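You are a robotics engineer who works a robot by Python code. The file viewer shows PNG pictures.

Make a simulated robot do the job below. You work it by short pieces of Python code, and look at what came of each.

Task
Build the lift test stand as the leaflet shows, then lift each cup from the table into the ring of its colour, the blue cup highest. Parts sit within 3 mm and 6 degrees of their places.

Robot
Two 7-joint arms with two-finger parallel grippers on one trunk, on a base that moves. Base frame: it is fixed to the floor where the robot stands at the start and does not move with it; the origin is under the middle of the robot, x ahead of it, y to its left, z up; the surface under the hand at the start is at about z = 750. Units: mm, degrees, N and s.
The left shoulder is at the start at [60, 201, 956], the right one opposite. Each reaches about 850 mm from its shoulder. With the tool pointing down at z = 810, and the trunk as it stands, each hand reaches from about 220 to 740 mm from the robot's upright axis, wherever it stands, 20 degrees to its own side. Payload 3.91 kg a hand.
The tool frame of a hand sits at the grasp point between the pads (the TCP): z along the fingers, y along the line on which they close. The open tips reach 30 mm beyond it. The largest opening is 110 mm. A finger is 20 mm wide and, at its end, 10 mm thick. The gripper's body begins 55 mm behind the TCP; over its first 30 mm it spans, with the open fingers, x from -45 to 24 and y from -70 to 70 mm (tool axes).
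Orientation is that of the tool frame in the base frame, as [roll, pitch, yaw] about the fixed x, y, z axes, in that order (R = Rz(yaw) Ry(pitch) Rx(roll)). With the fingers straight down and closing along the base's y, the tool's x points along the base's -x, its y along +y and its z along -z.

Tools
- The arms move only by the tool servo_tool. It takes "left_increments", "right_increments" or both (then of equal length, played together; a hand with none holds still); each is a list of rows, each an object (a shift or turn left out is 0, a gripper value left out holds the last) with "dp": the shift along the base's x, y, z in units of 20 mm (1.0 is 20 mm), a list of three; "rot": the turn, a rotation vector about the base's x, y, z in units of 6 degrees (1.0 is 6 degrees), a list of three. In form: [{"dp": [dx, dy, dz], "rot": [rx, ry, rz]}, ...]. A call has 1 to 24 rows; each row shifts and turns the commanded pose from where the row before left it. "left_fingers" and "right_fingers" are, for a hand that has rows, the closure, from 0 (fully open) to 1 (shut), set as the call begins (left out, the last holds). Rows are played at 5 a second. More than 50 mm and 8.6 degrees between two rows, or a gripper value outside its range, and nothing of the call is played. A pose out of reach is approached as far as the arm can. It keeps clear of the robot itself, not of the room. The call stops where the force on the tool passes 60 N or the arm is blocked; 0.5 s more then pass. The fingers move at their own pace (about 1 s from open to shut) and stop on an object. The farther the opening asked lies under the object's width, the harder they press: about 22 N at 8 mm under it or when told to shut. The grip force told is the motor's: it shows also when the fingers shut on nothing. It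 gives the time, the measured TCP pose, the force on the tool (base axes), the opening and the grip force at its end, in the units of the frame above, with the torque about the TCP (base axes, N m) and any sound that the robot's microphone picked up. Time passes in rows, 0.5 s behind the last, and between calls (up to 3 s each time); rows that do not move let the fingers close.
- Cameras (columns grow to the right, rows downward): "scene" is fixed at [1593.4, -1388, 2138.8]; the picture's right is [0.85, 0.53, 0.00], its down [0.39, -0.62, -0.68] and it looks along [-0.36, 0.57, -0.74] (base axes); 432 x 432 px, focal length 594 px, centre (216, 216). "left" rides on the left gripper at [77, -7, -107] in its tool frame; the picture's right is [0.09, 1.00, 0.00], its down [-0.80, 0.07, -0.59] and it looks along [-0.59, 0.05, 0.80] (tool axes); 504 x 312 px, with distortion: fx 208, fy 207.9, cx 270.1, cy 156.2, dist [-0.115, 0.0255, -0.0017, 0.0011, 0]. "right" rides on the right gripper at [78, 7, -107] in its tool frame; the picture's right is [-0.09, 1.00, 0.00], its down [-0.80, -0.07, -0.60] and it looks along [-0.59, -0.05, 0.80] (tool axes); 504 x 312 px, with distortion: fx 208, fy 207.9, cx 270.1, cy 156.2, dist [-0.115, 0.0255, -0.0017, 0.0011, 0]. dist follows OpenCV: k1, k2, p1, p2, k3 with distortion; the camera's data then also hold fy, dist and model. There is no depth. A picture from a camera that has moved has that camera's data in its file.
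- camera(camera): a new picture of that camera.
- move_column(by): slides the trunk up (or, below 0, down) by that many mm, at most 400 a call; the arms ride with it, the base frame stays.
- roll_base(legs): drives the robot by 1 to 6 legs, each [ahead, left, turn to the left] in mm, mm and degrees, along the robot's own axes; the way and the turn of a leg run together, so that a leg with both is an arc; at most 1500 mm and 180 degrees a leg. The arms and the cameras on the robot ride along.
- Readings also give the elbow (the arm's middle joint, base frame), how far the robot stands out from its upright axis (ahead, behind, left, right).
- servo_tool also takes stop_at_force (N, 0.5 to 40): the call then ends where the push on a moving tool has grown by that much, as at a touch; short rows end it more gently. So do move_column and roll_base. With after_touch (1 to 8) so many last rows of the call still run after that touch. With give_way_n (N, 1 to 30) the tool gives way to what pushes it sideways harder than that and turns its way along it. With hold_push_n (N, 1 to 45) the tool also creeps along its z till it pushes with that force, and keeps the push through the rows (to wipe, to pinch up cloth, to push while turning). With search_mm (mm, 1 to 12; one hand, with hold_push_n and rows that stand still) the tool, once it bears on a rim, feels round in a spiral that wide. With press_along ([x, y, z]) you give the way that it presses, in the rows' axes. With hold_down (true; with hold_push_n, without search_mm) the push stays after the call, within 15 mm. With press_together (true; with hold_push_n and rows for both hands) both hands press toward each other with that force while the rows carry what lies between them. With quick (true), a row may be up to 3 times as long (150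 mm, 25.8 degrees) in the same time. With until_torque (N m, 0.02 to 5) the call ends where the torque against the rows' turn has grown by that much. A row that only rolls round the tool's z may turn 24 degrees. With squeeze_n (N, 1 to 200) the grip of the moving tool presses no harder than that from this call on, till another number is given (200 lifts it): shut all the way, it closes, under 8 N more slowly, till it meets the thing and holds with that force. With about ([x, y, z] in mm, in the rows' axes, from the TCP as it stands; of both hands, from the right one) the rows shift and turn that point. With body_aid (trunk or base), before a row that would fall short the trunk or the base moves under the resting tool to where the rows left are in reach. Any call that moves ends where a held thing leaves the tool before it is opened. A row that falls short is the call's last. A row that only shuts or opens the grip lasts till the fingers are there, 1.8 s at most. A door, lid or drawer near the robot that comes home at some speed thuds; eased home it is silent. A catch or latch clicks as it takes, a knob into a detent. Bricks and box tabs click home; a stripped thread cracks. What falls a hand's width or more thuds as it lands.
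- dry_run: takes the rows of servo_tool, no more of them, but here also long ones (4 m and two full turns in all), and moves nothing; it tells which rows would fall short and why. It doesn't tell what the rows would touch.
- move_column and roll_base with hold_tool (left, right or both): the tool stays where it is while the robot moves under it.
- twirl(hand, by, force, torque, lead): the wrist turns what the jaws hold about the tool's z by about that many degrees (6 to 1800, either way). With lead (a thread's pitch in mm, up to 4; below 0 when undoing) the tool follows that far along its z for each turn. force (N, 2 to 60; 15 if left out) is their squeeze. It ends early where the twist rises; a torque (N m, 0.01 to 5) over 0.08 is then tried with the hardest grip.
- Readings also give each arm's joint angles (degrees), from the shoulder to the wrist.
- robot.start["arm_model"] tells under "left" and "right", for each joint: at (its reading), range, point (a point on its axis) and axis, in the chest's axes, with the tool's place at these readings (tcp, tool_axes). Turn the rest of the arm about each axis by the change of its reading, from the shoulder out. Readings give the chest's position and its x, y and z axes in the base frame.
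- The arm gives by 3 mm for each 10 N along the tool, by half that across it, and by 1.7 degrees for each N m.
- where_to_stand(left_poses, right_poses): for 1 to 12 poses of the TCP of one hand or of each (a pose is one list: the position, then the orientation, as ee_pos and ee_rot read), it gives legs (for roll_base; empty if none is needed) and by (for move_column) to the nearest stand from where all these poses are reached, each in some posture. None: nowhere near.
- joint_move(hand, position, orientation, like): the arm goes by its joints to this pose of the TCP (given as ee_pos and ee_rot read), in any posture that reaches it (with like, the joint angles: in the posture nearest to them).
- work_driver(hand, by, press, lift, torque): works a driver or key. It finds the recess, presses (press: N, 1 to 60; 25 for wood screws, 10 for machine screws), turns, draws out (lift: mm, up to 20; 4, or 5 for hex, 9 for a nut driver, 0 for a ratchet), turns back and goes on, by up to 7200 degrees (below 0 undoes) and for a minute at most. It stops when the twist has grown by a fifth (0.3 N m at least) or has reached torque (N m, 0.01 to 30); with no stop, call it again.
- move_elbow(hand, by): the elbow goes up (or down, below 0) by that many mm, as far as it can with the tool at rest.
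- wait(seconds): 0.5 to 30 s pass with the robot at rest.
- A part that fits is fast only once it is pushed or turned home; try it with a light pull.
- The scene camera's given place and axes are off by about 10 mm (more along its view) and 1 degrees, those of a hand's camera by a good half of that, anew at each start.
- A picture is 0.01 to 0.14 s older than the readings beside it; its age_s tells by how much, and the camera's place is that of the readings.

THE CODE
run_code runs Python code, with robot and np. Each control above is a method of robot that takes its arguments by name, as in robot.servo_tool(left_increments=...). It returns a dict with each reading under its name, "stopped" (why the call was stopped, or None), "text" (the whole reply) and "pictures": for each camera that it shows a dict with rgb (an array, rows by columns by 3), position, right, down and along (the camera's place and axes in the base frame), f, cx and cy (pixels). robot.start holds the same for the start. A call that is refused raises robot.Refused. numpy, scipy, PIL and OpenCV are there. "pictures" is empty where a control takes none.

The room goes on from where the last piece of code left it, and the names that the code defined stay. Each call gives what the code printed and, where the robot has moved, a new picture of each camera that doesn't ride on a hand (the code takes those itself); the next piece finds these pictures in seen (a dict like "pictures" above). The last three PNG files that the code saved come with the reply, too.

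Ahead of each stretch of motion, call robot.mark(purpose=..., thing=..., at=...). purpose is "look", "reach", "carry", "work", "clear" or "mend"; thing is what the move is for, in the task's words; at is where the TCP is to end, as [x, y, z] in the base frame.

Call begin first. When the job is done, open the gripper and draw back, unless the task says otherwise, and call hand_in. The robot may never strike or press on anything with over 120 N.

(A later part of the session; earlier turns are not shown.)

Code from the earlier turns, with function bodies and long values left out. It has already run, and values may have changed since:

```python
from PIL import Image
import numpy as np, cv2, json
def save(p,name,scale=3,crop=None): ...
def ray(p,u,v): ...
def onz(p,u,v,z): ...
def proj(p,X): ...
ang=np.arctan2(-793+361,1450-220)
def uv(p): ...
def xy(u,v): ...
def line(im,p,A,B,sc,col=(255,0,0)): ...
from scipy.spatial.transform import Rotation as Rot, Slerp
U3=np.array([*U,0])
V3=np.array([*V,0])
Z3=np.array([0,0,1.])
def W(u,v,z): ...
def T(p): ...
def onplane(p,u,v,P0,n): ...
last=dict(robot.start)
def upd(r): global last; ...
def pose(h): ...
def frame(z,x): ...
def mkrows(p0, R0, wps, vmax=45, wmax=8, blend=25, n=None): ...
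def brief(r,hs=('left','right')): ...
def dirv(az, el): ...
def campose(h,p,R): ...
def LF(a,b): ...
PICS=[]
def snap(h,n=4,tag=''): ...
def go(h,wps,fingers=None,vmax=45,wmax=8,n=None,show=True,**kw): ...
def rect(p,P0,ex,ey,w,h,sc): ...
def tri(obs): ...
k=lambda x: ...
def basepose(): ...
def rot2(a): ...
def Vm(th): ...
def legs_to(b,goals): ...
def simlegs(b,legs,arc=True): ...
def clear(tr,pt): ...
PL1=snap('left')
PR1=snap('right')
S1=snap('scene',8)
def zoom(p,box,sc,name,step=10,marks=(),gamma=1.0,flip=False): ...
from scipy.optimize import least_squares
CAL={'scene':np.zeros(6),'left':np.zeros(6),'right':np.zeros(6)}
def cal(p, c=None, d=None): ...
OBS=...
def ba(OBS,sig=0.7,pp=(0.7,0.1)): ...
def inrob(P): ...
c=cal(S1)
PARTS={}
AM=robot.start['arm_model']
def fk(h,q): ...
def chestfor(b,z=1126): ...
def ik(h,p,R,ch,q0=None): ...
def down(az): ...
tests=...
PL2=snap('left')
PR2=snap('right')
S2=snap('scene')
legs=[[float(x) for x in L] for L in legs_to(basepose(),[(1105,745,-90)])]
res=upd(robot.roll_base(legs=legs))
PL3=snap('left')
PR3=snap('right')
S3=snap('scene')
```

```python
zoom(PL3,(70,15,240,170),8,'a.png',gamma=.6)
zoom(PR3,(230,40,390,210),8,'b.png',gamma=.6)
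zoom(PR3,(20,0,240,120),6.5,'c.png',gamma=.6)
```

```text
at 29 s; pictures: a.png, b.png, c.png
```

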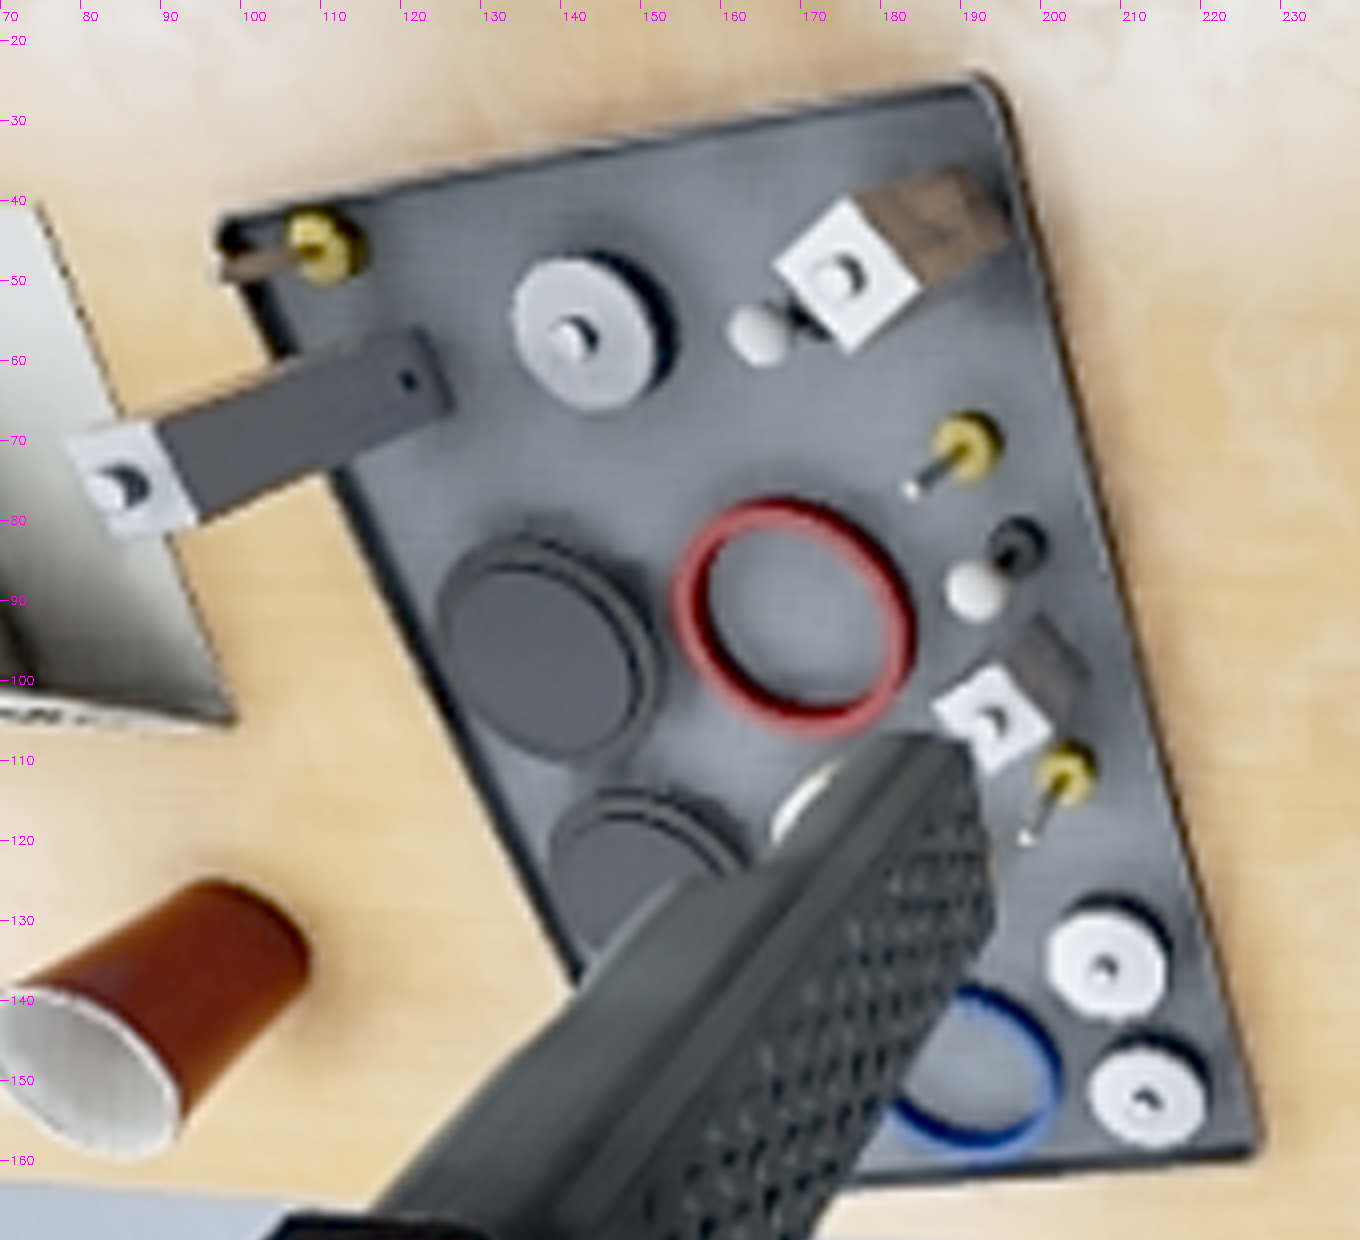

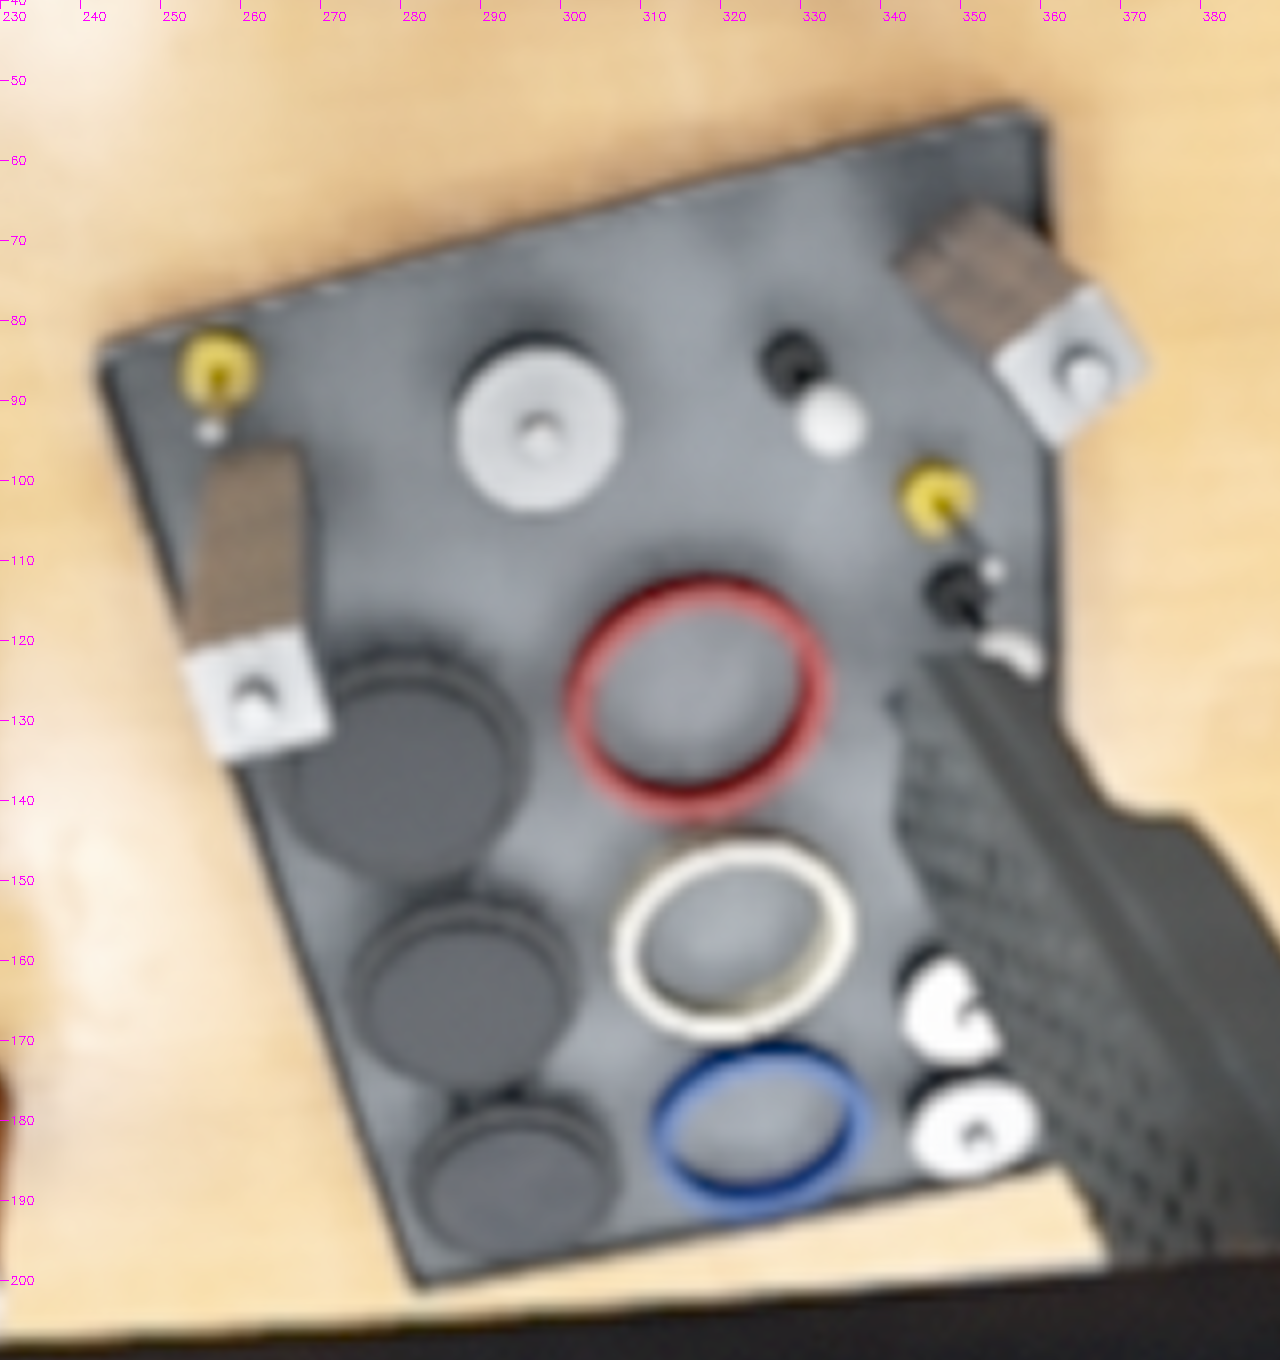

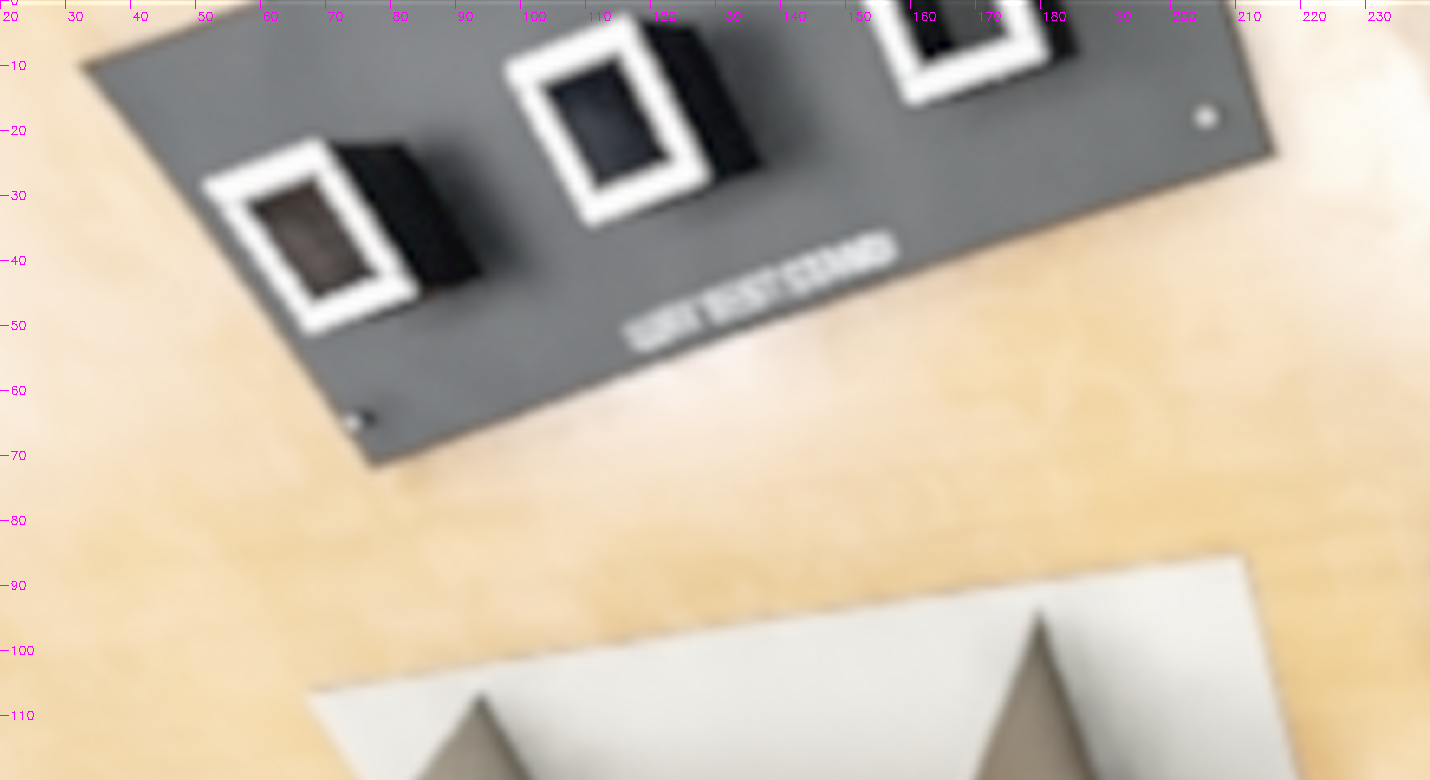

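```python
zoom(PR2,(90,60,250,160),9,'a.png',gamma=.6)
zoom(PL2,(0,20,130,100),10,'b.png',gamma=.6)
zoom(S1,(262,190,362,345),9,'c.png',gamma=.7)
```

```text
at 29 s; pictures: a.png, b.png, c.png
```

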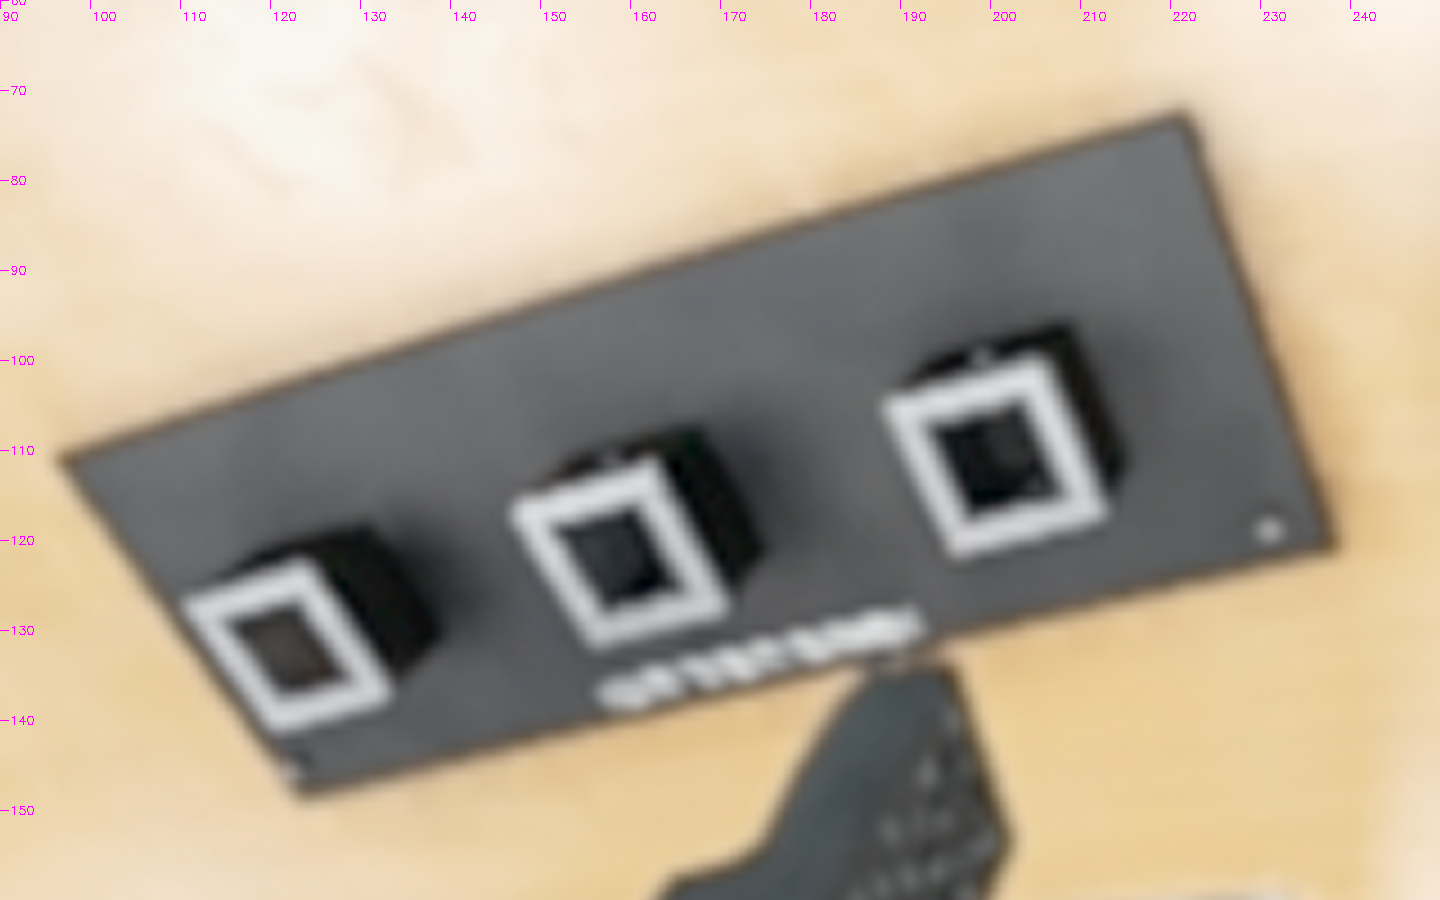

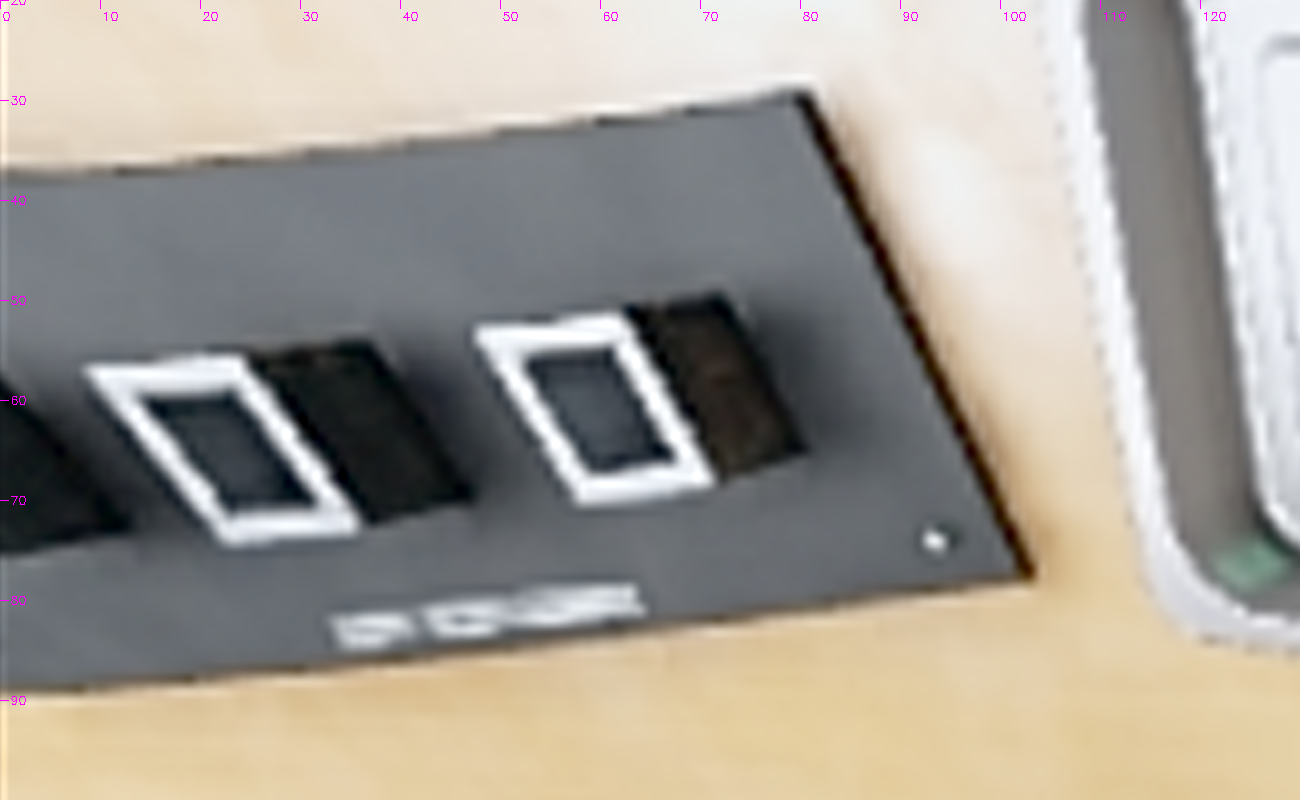

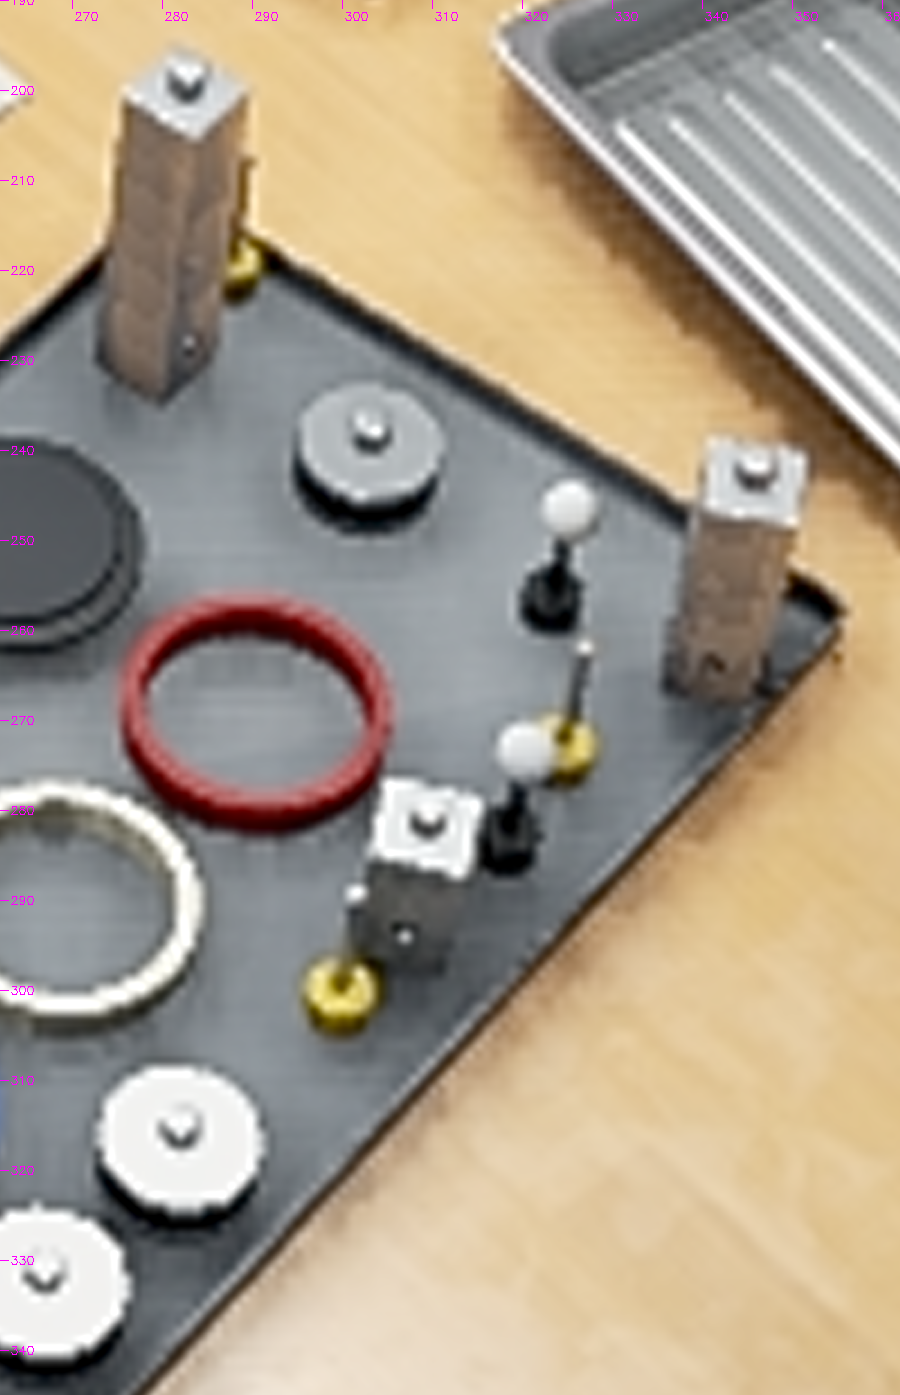

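```python
def Zm(p,x0,y0,sc): return lambda x,y:(p,x0+x/sc,y0+y/sc)
l3=Zm(PL3,70,15,8);r3=Zm(PR3,230,40,8);r3p=Zm(PR3,20,0,6.5);r2=Zm(PR2,90,60,9);l2=Zm(PL2,0,20,10);s9=Zm(S1,262,190,9);s7=Zm(S1,200,0,7);l1=Zm(PL1,270,40,6)
def add(n,*o): OBS.setdefault(n,[]).extend(o)
add('T1',r3(181,655),l3(66,436),s9(180,50));add('T2',r3(300,627),l3(152,419),s9(248,92));add('T3',r3(332,737),l3(196,524),s9(193,140));add('T4',r3(215,763),l3(108,540),s9(123,95))
add('stT',r3(254,708),l3(108,490),s9(188,74))
add('M1',r3(1090,285),l3(850,196),s9(808,449));add('M2',r3(1152,370),l3(921,287),s9(797,527));add('M3',r3(1058,447),l3(851,353),s9(696,515));add('M4',r3(993,363),l3(773,263),s9(707,436))
OBS['stM']=[r3(1090,376),l3(835,280),s9(757,463)]
add('S1',l3(999,664),s9(486,793));add('S2',l3(1051,727),s9(470,878));add('S3',l3(985,775),s9(368,860));add('S4',l3(932,708),s9(385,778));add('stS',l3(988,726),s9(428,811))
add('p1h',r3(218,372),l3(317,247));add('p1t',r3(210,432),l3(228,270),s9(246,160))
add('p2h',r3(938,500),l3(964,448),s9(566,740));add('p2t',r3(992,569),l3(911,489),s9(585,649))
add('p3h',l3(1063,780),s9(342,986));add('p3t',l3(1026,837),s9(356,892))
OBS['b1'][0]=s9(568,507);OBS['b2'][0]=s9(526,749);add('b1',r3(832,423),l3(760,334));add('b2',l3(975,593))
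add('c1',r3(539,428),l3(587,332),s9(369,443));add('c1s',r3(540,435),l3(572,339),s9(372,425));add('c2',l3(1107,964),s9(181,1140));add('c3',l3(1147,1097),r3(975,1128),s9(46,1285))
add('rr',r3(697,702),l3(790,620),s9(256,705))
add('s1',r2(288,645),r3p(311,235));add('s2',r2(619,552),r3p(608,120),l2(222,450),s7(512,1010));add('s3',r2(996,456),l2(594,408),s7(699,1117),l1(824,606))
add('pBL',r2(58,458),r3p(79,66));add('pBR',r2(1187,110),l2(798,92));add('pFR',r2(1338,547),r3p(1277,154),l2(1022,578));add('pFL',r2(300,799),r3p(373,468))
add('hR',r2(1269,530),r3p(1206,117),l2(934,540));add('hL',r2(290,772),r3p(352,423))
add('fBL',r3p(306,692));add('fBR',r3p(1242,553),(PL3,74.8,40.4),(S1,265.3,200.5));add('lBR',l3(237,724),(PR3,226.3,150.3))
PT=ba(OBS,sig=.5,pp=(1.0,.15))
for g in 'TMS':
    C=np.array([T(PT[g+str(i)]) for i in(1,2,3,4)]);e=np.roll(C,-1,0)-C
    print(g,C.mean(0).round(1),np.linalg.norm(e,axis=1).round(1),(np.degrees(np.arctan2(e[:,1],e[:,0]))%90).round(1))
```

```text
scene [ 2.06  1.03 -6.06 -1.22 -0.12 -0.25] +- [7.01 5.97 5.74 0.18 0.21 0.21]
left [ 3.11  2.83  4.98  0.08 -0.34 -0.16] +- [2.2  3.19 2.9  0.26 0.17 0.14]
right [ 0.75 -6.87 -1.63  0.2   0.37 -0.05] +- [1.69 3.18 2.41 0.24 0.15 0.12]
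tNL [ 37.2 772.8 742.5] [0.3 0.4 0.2 0.1]
pBL [376.8 620.2 752.4] [0.5 0.4 0.3 0.3 0.5]
pBR [743.5 672.  751.9] [0.1 0.2 0.  0.1]
pFR [761.4 545.4 752.8] [0.7 0.4 0.3 0.3 0.2]
pFL [394.7 493.2 752.9] [0.2 0.2 0.2 0.1]
hR [744.4 558.4 763.7] [0.3 0.2 0.1 0.1 0.4]
hL [407.2 510.7 763.9] [0.3 0.3 0.1 0.2]
lTL [ 300.6  367.9 1012.3] [0.5 0.  0.1]
lTR [ 720.8  375.5 1012.4] [0. 0.]
lBR [721.4 227.1 749.2] [0.6 0.2 0.9 0.9]
fBL [299.  411.3 746.2] [0.4 0.2 0.1]
lBL [302.3 221.5 748.4] [0.6 0.2 0.3]
b1 [1000.1  393.9  802.5] [0.3 0.2 0.1 0.2 0.2 0.1]
b2 [1059.2  316.5  802.9] [0.1 0.2 0.3 0.4]
stM [1047.9  419.7  852.7] [0.1 0.  0.2]
wc [172.1 310.1 846.6] [1.2 0.2 0.3]
bc [119.3 169.2 845.5] [0. 0.]
T1 [824.7 377.1 881.9] [0.1 0.2 0.1]
T2 [853.5 382.2 882. ] [0.2 0.1 0.3]
T3 [858.5 353.3 884.6] [0.3 0.4 0.4]
T4 [829.2 348.5 885.3] [0.2 0.4 0.5]
stT [841.  365.7 891.6] [0.4 0.4 0.1]
M1 [1049.7  439.7  843.4] [0.7 0.7 0.9]
M2 [1068.3  417.1  843. ] [0.1 0.  0.1]
M3 [1046.2  398.2  843. ] [0.4 0.3 0.7]
M4 [1026.7  421.6  844. ] [0.1 0.2 0.2]
S1 [1065.6  292.6  806.3] [0.2 0.2]
S2 [1081.5  269.6  801.7] [0.4 0.4]
S3 [1057.1  250.   801.8] [0.8 0.5]
S4 [1040.1  274.2  803.2] [0.1 0.1]
stS [1060.9  271.8  810.1] [0.1 0.1]
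p1h [831.6 408.5 763.5] [0.1 0.1]
p1t [832.3 408.4 811.7] [0.6 1.1 0.5]
p2h [1047.1  352.3  763.6] [0.2 0.1 0.3]
p2t [1046.8  351.6  812.8] [0.1 0.2 0.3]
p3h [1071.2  232.1  764.9] [0.1 0.1]
p3t [1070.4  232.2  813.2] [0.2 0.2]
c1 [923.5 385.4 768.3] [0.  0.1 0.2]
c1s [923.  385.7 776.7] [0.3 0.4 0.2]
c2 [1082.4  154.7  768. ] [0.1 0.1]
c3 [1094.4   90.3  768.5] [0.3 0.2 0.2]
rr [975.  286.6 761.6] [0.1 0.3 0.2]
s1 [454.8 567.6 790.5] [0. 0.]
s2 [568.2 583.2 789.3] [0.2 0.3 0.5 0.2]
s3 [683.2 599.1 791. ] [0.2 0.1 0.5 0.1]
fBR [719.4 416.9 745.1] [0.2 0.2 0.1]
T [841.5 365.3 883.5] [29.2 29.4 29.7 29.2] [10.   9.9  9.4  9. ]
M [1047.7  419.2  843.3] [29.2 29.  30.4 29.2] [39.5 40.7 39.9 38.3]
S [1061.1  271.6  803.3] [28.4 31.3 29.6 31.6] [34.6 38.7 35.1 35.8]
at 29 s; pictures: none, as the robot has not moved
```

```python
def tool2w(p,X): return p['tcp']+p['R'].apply(np.array(X,float))
def fingermarks(p,g=110):
    c=cal(p);m=[]
    for s_ in(-1,1):
        y=s_*g/2
        for poly in([[10,y,-30],[10,y,0],[10,y,30],[-10,y,30],[-10,y,0],[-10,y,-30]],[[10,y,30],[10,y+s_*10,30],[10,y+s_*10,10]]): m.append(proj(c,tool2w(p,poly)))
    return m
for p,n in((PR2,'a.png'),(PL1,'b.png')):
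    m=fingermarks(p)
    Image.fromarray(np.hstack([zoom(p,(140,95,220,215),9,None,marks=m,gamma=.6),zoom(p,(325,95,405,215),9,None,marks=m,gamma=.6)])).save(n)
```

```text
at 29 s; pictures: a.png, b.png
```

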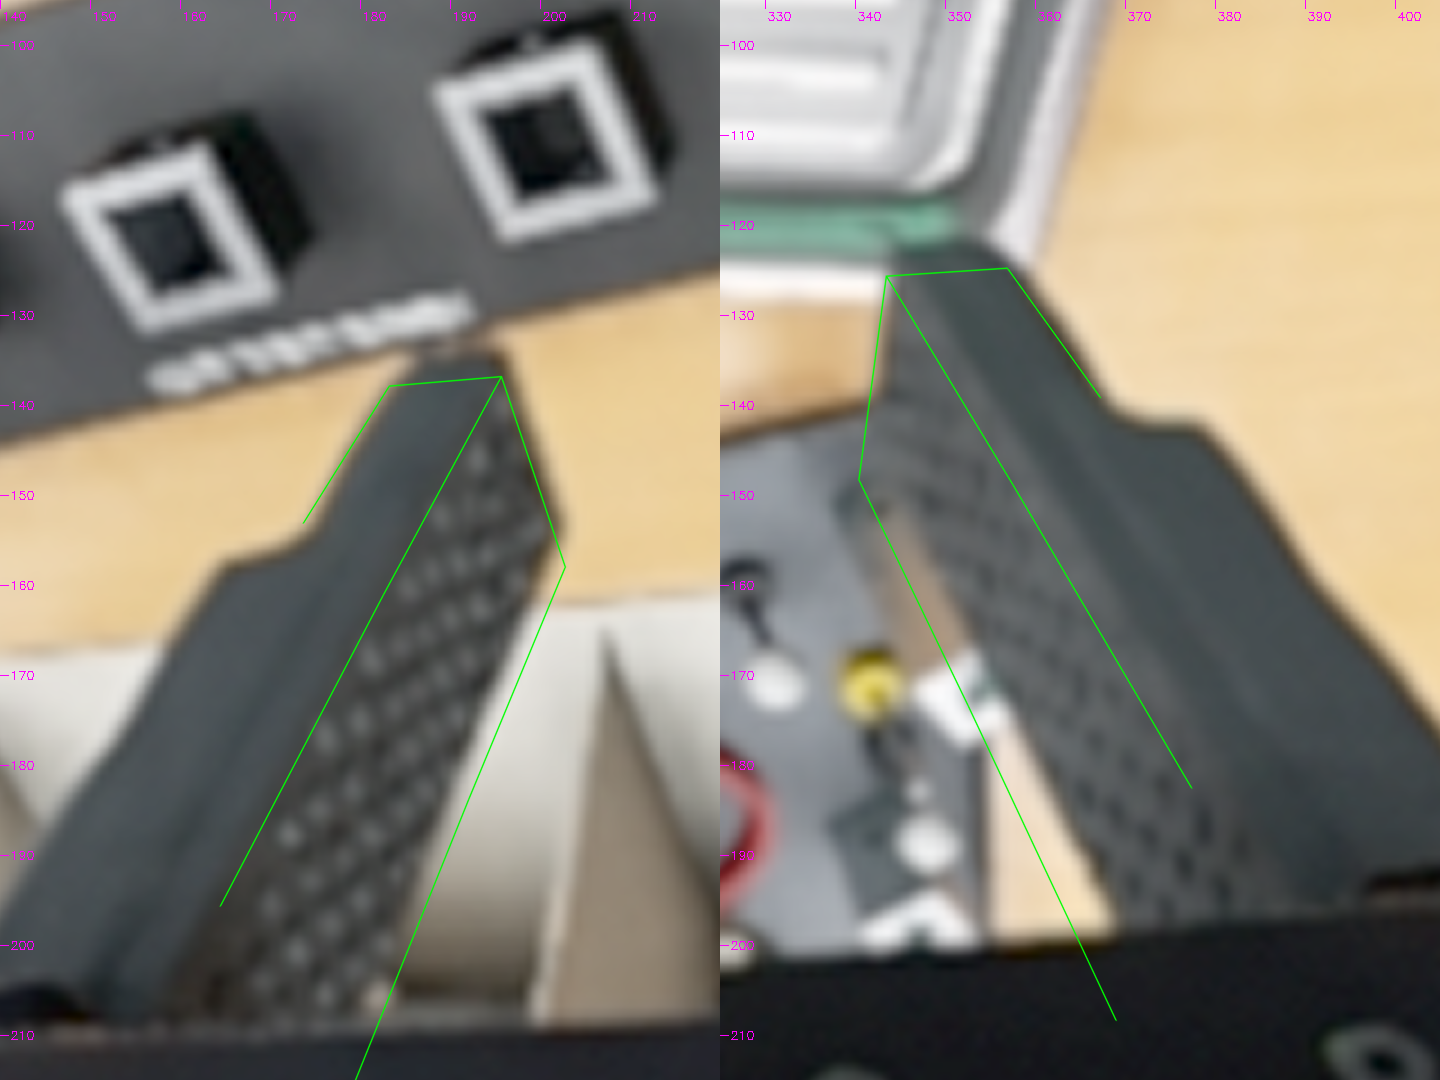

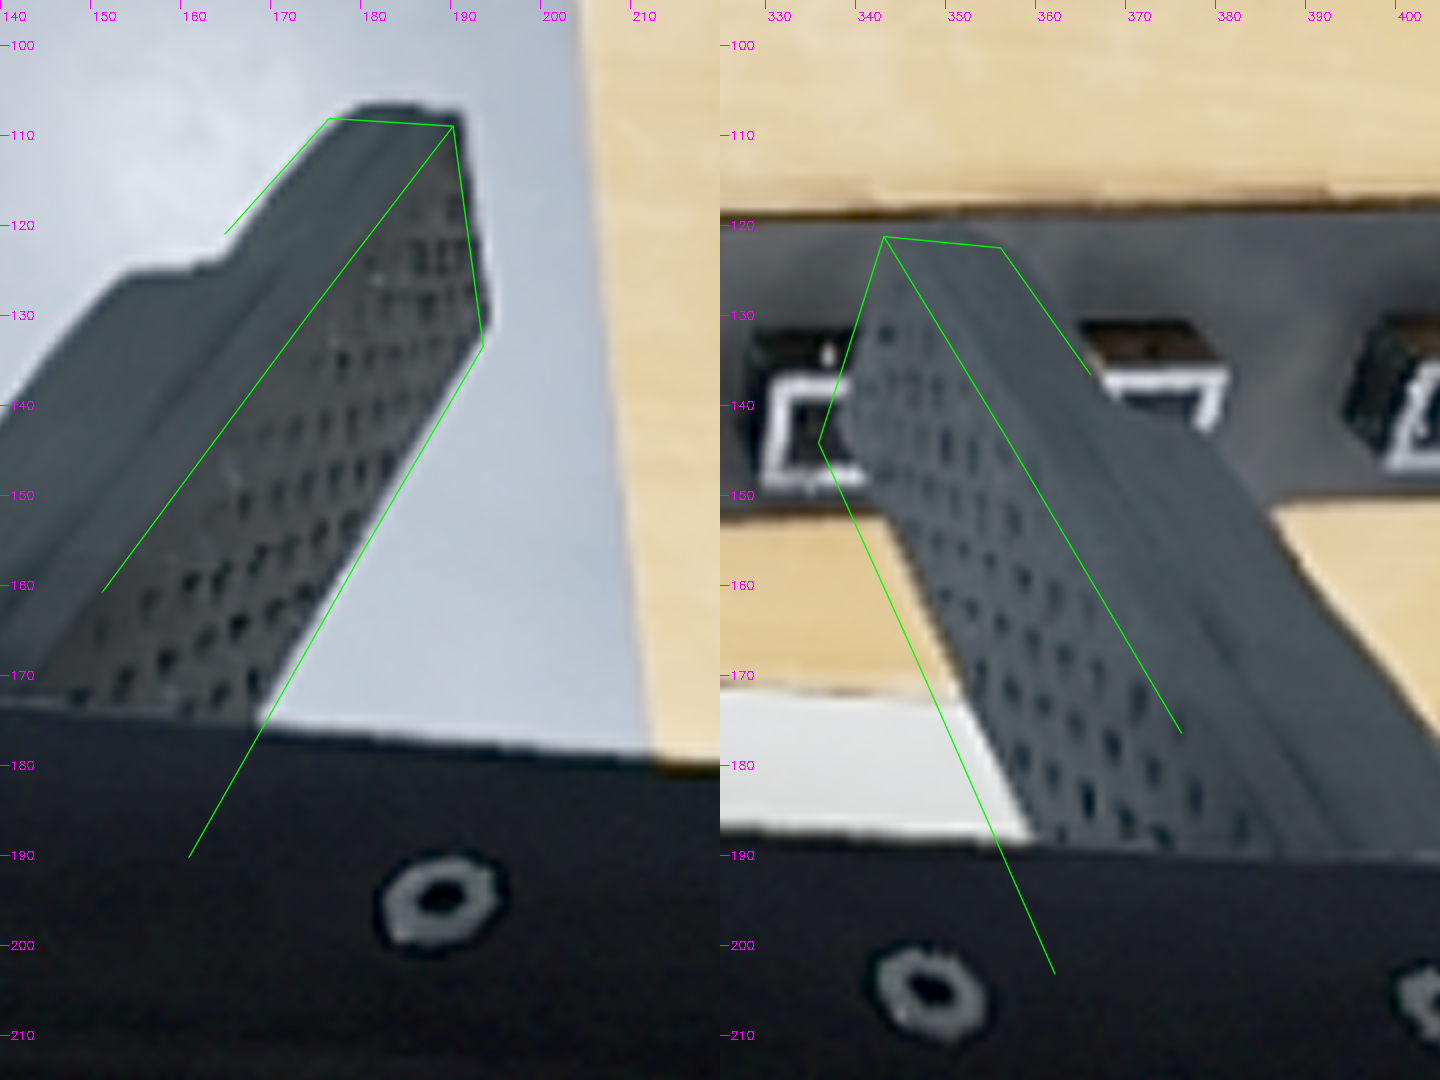

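```python
# camera model in the tool frame, from readings averaged over pictures
def toolcam(h):
    ps=[p for p in PICS if p['hand']==h]
    q=dict(ps[0]); q['position']=np.mean([p['R'].inv().apply(p['position']-p['tcp']) for p in ps],0)
    for k_ in('right','down','along'): q[k_]=np.mean([p['R'].inv().apply(p[k_]) for p in ps],0)
    print(h,q['position'].round(2),np.std([p['R'].inv().apply(p['position']-p['tcp']) for p in ps],0).round(2),q['along'].round(4),np.std([p['R'].inv().apply(p['along']) for p in ps],0).round(4))
    return q
TC={h:toolcam(h) for h in('left','right')}
def cen(p,u,v,r=4):
    g=p['rgb'].astype(float).mean(2);u0,v0=int(round(u)),int(round(v));w=g[v0-r:v0+r+1,u0-r:u0+r+1];w=np.clip(w-np.percentile(w,25),0,None)
    yy,xx=np.mgrid[-r:r+1,-r:r+1];return u0+(w*xx).sum()/w.sum(),v0+(w*yy).sum()/w.sum()
SCR={'right':[cen(PR1,x/2.5-.5,y/2.5-.5,8) for x,y in[(359,570),(490,567),(851,548),(997,536)]],'left':[cen(PL1,x/2.5-.5,y/2.5-.5,9) for x,y in[(315,474),(473,489),(872,514),(1017,519)]]}
print(SCR)
TIP={'right':[(196.1,133.8),(203.0,154.1),(344.7,122.0),(342.2,144.4)],'left':[(191.5,107.4),(194.5,131.3),(344.0,119.7),(338.6,141.7)]}
EDG={'right':[(183.5,207.2),(369.1,197.8)],'left':[(168.3,175),(360,188.3)]}
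G0=np.array([30,10,55,24,-55,28,48.,0,0,0,0]);GS=np.array([1,.4,.5,4,20,20,20,99,99,99,99]);GG=G0.copy()
def toolres(C,g):
    r=[]
    for i,h in enumerate(('left','right')):
        c=cal(TC[h],C[i+1]);tz,w,y,sx,sz,y1,y2=g[:7]
        r.append((proj(c,[[w,-y,tz],[-w,-y,tz],[w,y,tz],[-w,y,tz]])-TIP[h]).ravel()/.7)
        r.append((proj(c,[[-w,-y,g[7+2*i]],[-w,y,g[8+2*i]]])-EDG[h]).ravel()/.5)
        r.append((proj(c,[[sx,-y2,sz],[sx,-y1,sz],[sx,y1,sz],[sx,y2,sz]])-SCR[h]).ravel()/.7)
    return np.concatenate(r+[(g-G0)/GS])
def ba(OBS,sig=0.5,pp=(0.6,0.1),show=True):
    global GG
    names=list(OBS);X0=np.array([tri([(cal(p),u,v) for p,u,v in OBS[n]])[0] for n in names])
    pics={p['id']:p for n in names for p,u,v in OBS[n]};ids=sorted(pics)
    hs=['scene','left','right'];pri=np.array([[10,10,20,1,1,1],[4,4,6,.6,.6,.6],[4,4,6,.6,.6,.6]])
    grp={i:[(j,u,v) for j,n in enumerate(names) for p,u,v in OBS[n] if p['id']==i] for i in ids}
    nb=len(ids)*6;ng=len(G0)
    def f(x):
        C=x[:18].reshape(3,6);g=x[18:18+ng];D=x[18+ng:18+ng+nb].reshape(-1,6);X=x[18+ng+nb:].reshape(-1,3);r=[]
        for k_,i in enumerate(ids):
            p=pics[i];c=cal(p,C[hs.index(p['hand'])],D[k_] if p['hand']!='scene' else None);o=np.array(grp[i])
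            r.append(((proj(c,X[o[:,0].astype(int)])-o[:,1:])/sig).ravel())
        return np.concatenate(r+[toolres(C,g),(C/pri).ravel(),(D/np.repeat(pp,3)).ravel()])
    x0=np.r_[np.ravel([CAL[h] for h in hs]),GG,np.zeros(nb),X0.ravel()]
    sol=least_squares(f,x0,loss='soft_l1');x=sol.x
    sd=np.sqrt(np.diag(np.linalg.pinv(sol.jac.T@sol.jac)));GG=x[18:18+ng]
    for i,h in enumerate(hs): CAL[h]=x[6*i:6*i+6].copy();print(h,CAL[h].round(2),'+-',sd[6*i:6*i+6].round(2))
    print('G',GG.round(1),'tool res',toolres(x[:18].reshape(3,6),GG)[:40].round(1))
    D=x[18+ng:18+ng+nb].reshape(-1,6);X=x[18+ng+nb:].reshape(-1,3)
    for k_,i in enumerate(ids):
        p=pics[i];o=np.array(grp[i]);e=proj(cal(p,None,D[k_] if p['hand']!='scene' else None),X[o[:,0].astype(int)])-o[:,1:]
        if show: print(i,p['hand'],D[k_].round(2),'rms',np.sqrt((e**2).mean()).round(2),[names[int(j)] for j,ee in zip(o[:,0],e) if np.linalg.norm(ee)>1])
    return dict(zip(names,X))
PT=ba(OBS)
for n in['stT','stM','stS','s1','s2','s3','pFL','pFR','hL','hR','p1t','p2t','p3t','fBR']: print(n,T(PT[n]).round(1))
```

```text
left [  77.79   -6.6  -107.49] [0.88 0.51 0.5 ] [-0.5916  0.0536  0.8045] [0.0003 0.0007 0.0002]
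right [  78.01    6.61 -106.85] [0.39 0.83 0.93] [-0.5923 -0.0523  0.804 ] [0.001  0.0004 0.0007]
{'right': [(np.float64(142.6556070586322), np.float64(227.0940879889404)), (np.float64(195.3584087340163), np.float64(226.00321543408361)), (np.float64(340.0040650406504), np.float64(218.1628556910569)), (np.float64(398.65223684210525), np.float64(213.47776315789474))], 'left': [(np.float64(125.20986849255516), np.float64(189.11574828822955)), (np.float64(188.4504856313207), np.float64(194.3671773305297)), (np.float64(348.4385471953377), np.float64(204.48558642938912)), (np.float64(406.4752895310171), np.float64(206.5241371402362))]}
scene [-0.01  0.12 -3.22 -1.21 -0.07 -0.31] +- [6.31 5.49 4.4  0.16 0.19 0.17]
left [ 2.15  4.22  4.75  0.1  -0.38 -0.16] +- [0.24 0.67 1.3  0.16 0.09 0.08]
right [-1.14 -4.14 -2.05  0.37  0.45  0.  ] +- [0.26 0.75 1.31 0.18 0.08 0.08]
G [ 30.    9.7  55.6  23.9 -63.6  24.8  45.1 -20.3 -20.8 -25.  -26.9] tool res [-0.8 -0.1 -0.5 -0.3  1.4  0.  -1.   0.5 -0.1 -0.  -0.9  0.3  0.1 -0.5
  0.4  0.2  0.4 -0.   0.1  0.   0.4 -0.2  0.2  0.2 -0.3  0.2 -1.  -0.3
 -4.9 -0.4 -0.7  0.3  0.3  0.1  0.3  0.3  0.3  0.4  0.3 -0.5]
0 left [-0.23 -0.03  0.16 -0.01  0.04 -0.01] rms 0.24 []
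1 right [-0.22  0.53 -0.04  0.06  0.04  0.07] rms 0.19 []
2 right [ 0.15 -0.04 -0.   -0.01 -0.04 -0.02] rms 0.09 []
3 right [-0.05 -0.01 -0.04  0.01  0.   -0.08] rms 0.19 []
4 left [ 0.12 -0.24 -0.08 -0.06 -0.01  0.01] rms 0.27 []
5 right [ 0.02 -0.12  0.08 -0.04 -0.02 -0.01] rms 0.17 []
6 scene [ 0. -0. -0.  0. -0.  0.] rms 0.3 ['wc']
7 left [ 0.09 -0.02 -0.12 -0.01 -0.09  0.  ] rms 0.24 []
8 right [ 0.13 -0.12  0.03 -0.03 -0.03  0.02] rms 0.14 []
10 left [-0.1  -0.03  0.11  0.03  0.06  0.06] rms 0.28 ['p1t']
11 right [ 0.07  0.21 -0.1   0.02 -0.05  0.05] rms 0.25 ['lBR']
stT [839.9 365.1 893.2]
stM [1046.8  418.9  854.7]
stS [1059.7  271.4  812.2]
s1 [454.  567.  791.7]
s2 [567.4 582.6 790.9]
s3 [682.2 598.6 792.7]
pFL [394.3 492.7 754.2]
pFR [760.4 544.8 754.5]
hL [406.7 510.2 765.3]
hR [743.5 557.8 765.4]
p1t [831.4 407.8 813.5]
p2t [1045.8  351.   814.9]
p3t [1069.3  231.8  815.3]
fBR [718.7 416.5 747. ]
at 29 s; pictures: none, as the robot has not moved
```

```python
def gapc(g): return float(np.clip(1-g/110,0,1))
def camM(p):
    M=np.stack([p['right'],p['down'],p['along']],1); u_,_,vt=np.linalg.svd(M); return u_@vt
for h,sg in(('left',-1),('right',1)): TC[h]['position']=np.array([77.6,6.7*sg,-107.2])
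def campose_tcp(p):
    t=TC[p['hand']];R=Rot.from_matrix(camM(p)@camM(t).T);return p['position']-R.apply(t['position']),R
def sq(c,a,az,z=None):
    c=np.array(c,float);e=dirv(az,0);f=dirv(az+90,0);return np.array([c+a/2*(i*e+j*f) for i,j in[(1,1),(-1,1),(-1,-1),(1,-1),(1,1)]])
def dense(P,n=12): return np.concatenate([np.linspace(P[i],P[i+1],n,endpoint=False) for i in range(len(P)-1)]+[P[-1:]])
def circ(c,r,n=48):
    t=np.linspace(0,2*np.pi,n+1);return np.array(c)+r*(np.outer(np.cos(t),U3)+np.outer(np.sin(t),V3))
PT_T=np.mean([PT['T%d'%i] for i in(1,2,3,4)],0);print(T(PT_T))
tgt=PT_T+[0,0,60];Rt=down(99.5)
robot.mark(purpose='reach',thing='tall post',at=(PT_T+[0,0,-5]).tolist())
go('right',[(tgt,Rt)],fingers=gapc(56))
P=snap('right');PR4=P;print(T(campose_tcp(P)[0]),T(tgt))
zoom(P,(170,30,370,210),7,'a.png',gamma=.7,marks=[proj(cal(P),dense(sq(PT_T,30,9.5)))]+fingermarks(P,last['right_finger_gap']));save(P,'b.png',2.5)
```

```text
[840.46318494 364.64063691 885.18189002]
t 31.1 stopped: None
  right [1134.8, -295.1, 945.4] [-179.9, 0.0, 80.3] uvz [841.3 365.3 945.4] F [0.6, 0.3, -0.1] M [-0.01, 0.0, 0.0] gap 56.2 g 0.0 
    q [2.9, 38.2, -5.1, 97.0, -24.2, 45.0, 0.6] elb [ 803.  581. 1372.]
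  | right joints allow a turn about the tool's z of: [240.0, -200.0]
  | stops so far: 1
[842.09689679 364.30853866 945.44901204] [840.46318494 364.64063691 945.18189002]
at 31 s; pictures: scene, a.png, b.png
```

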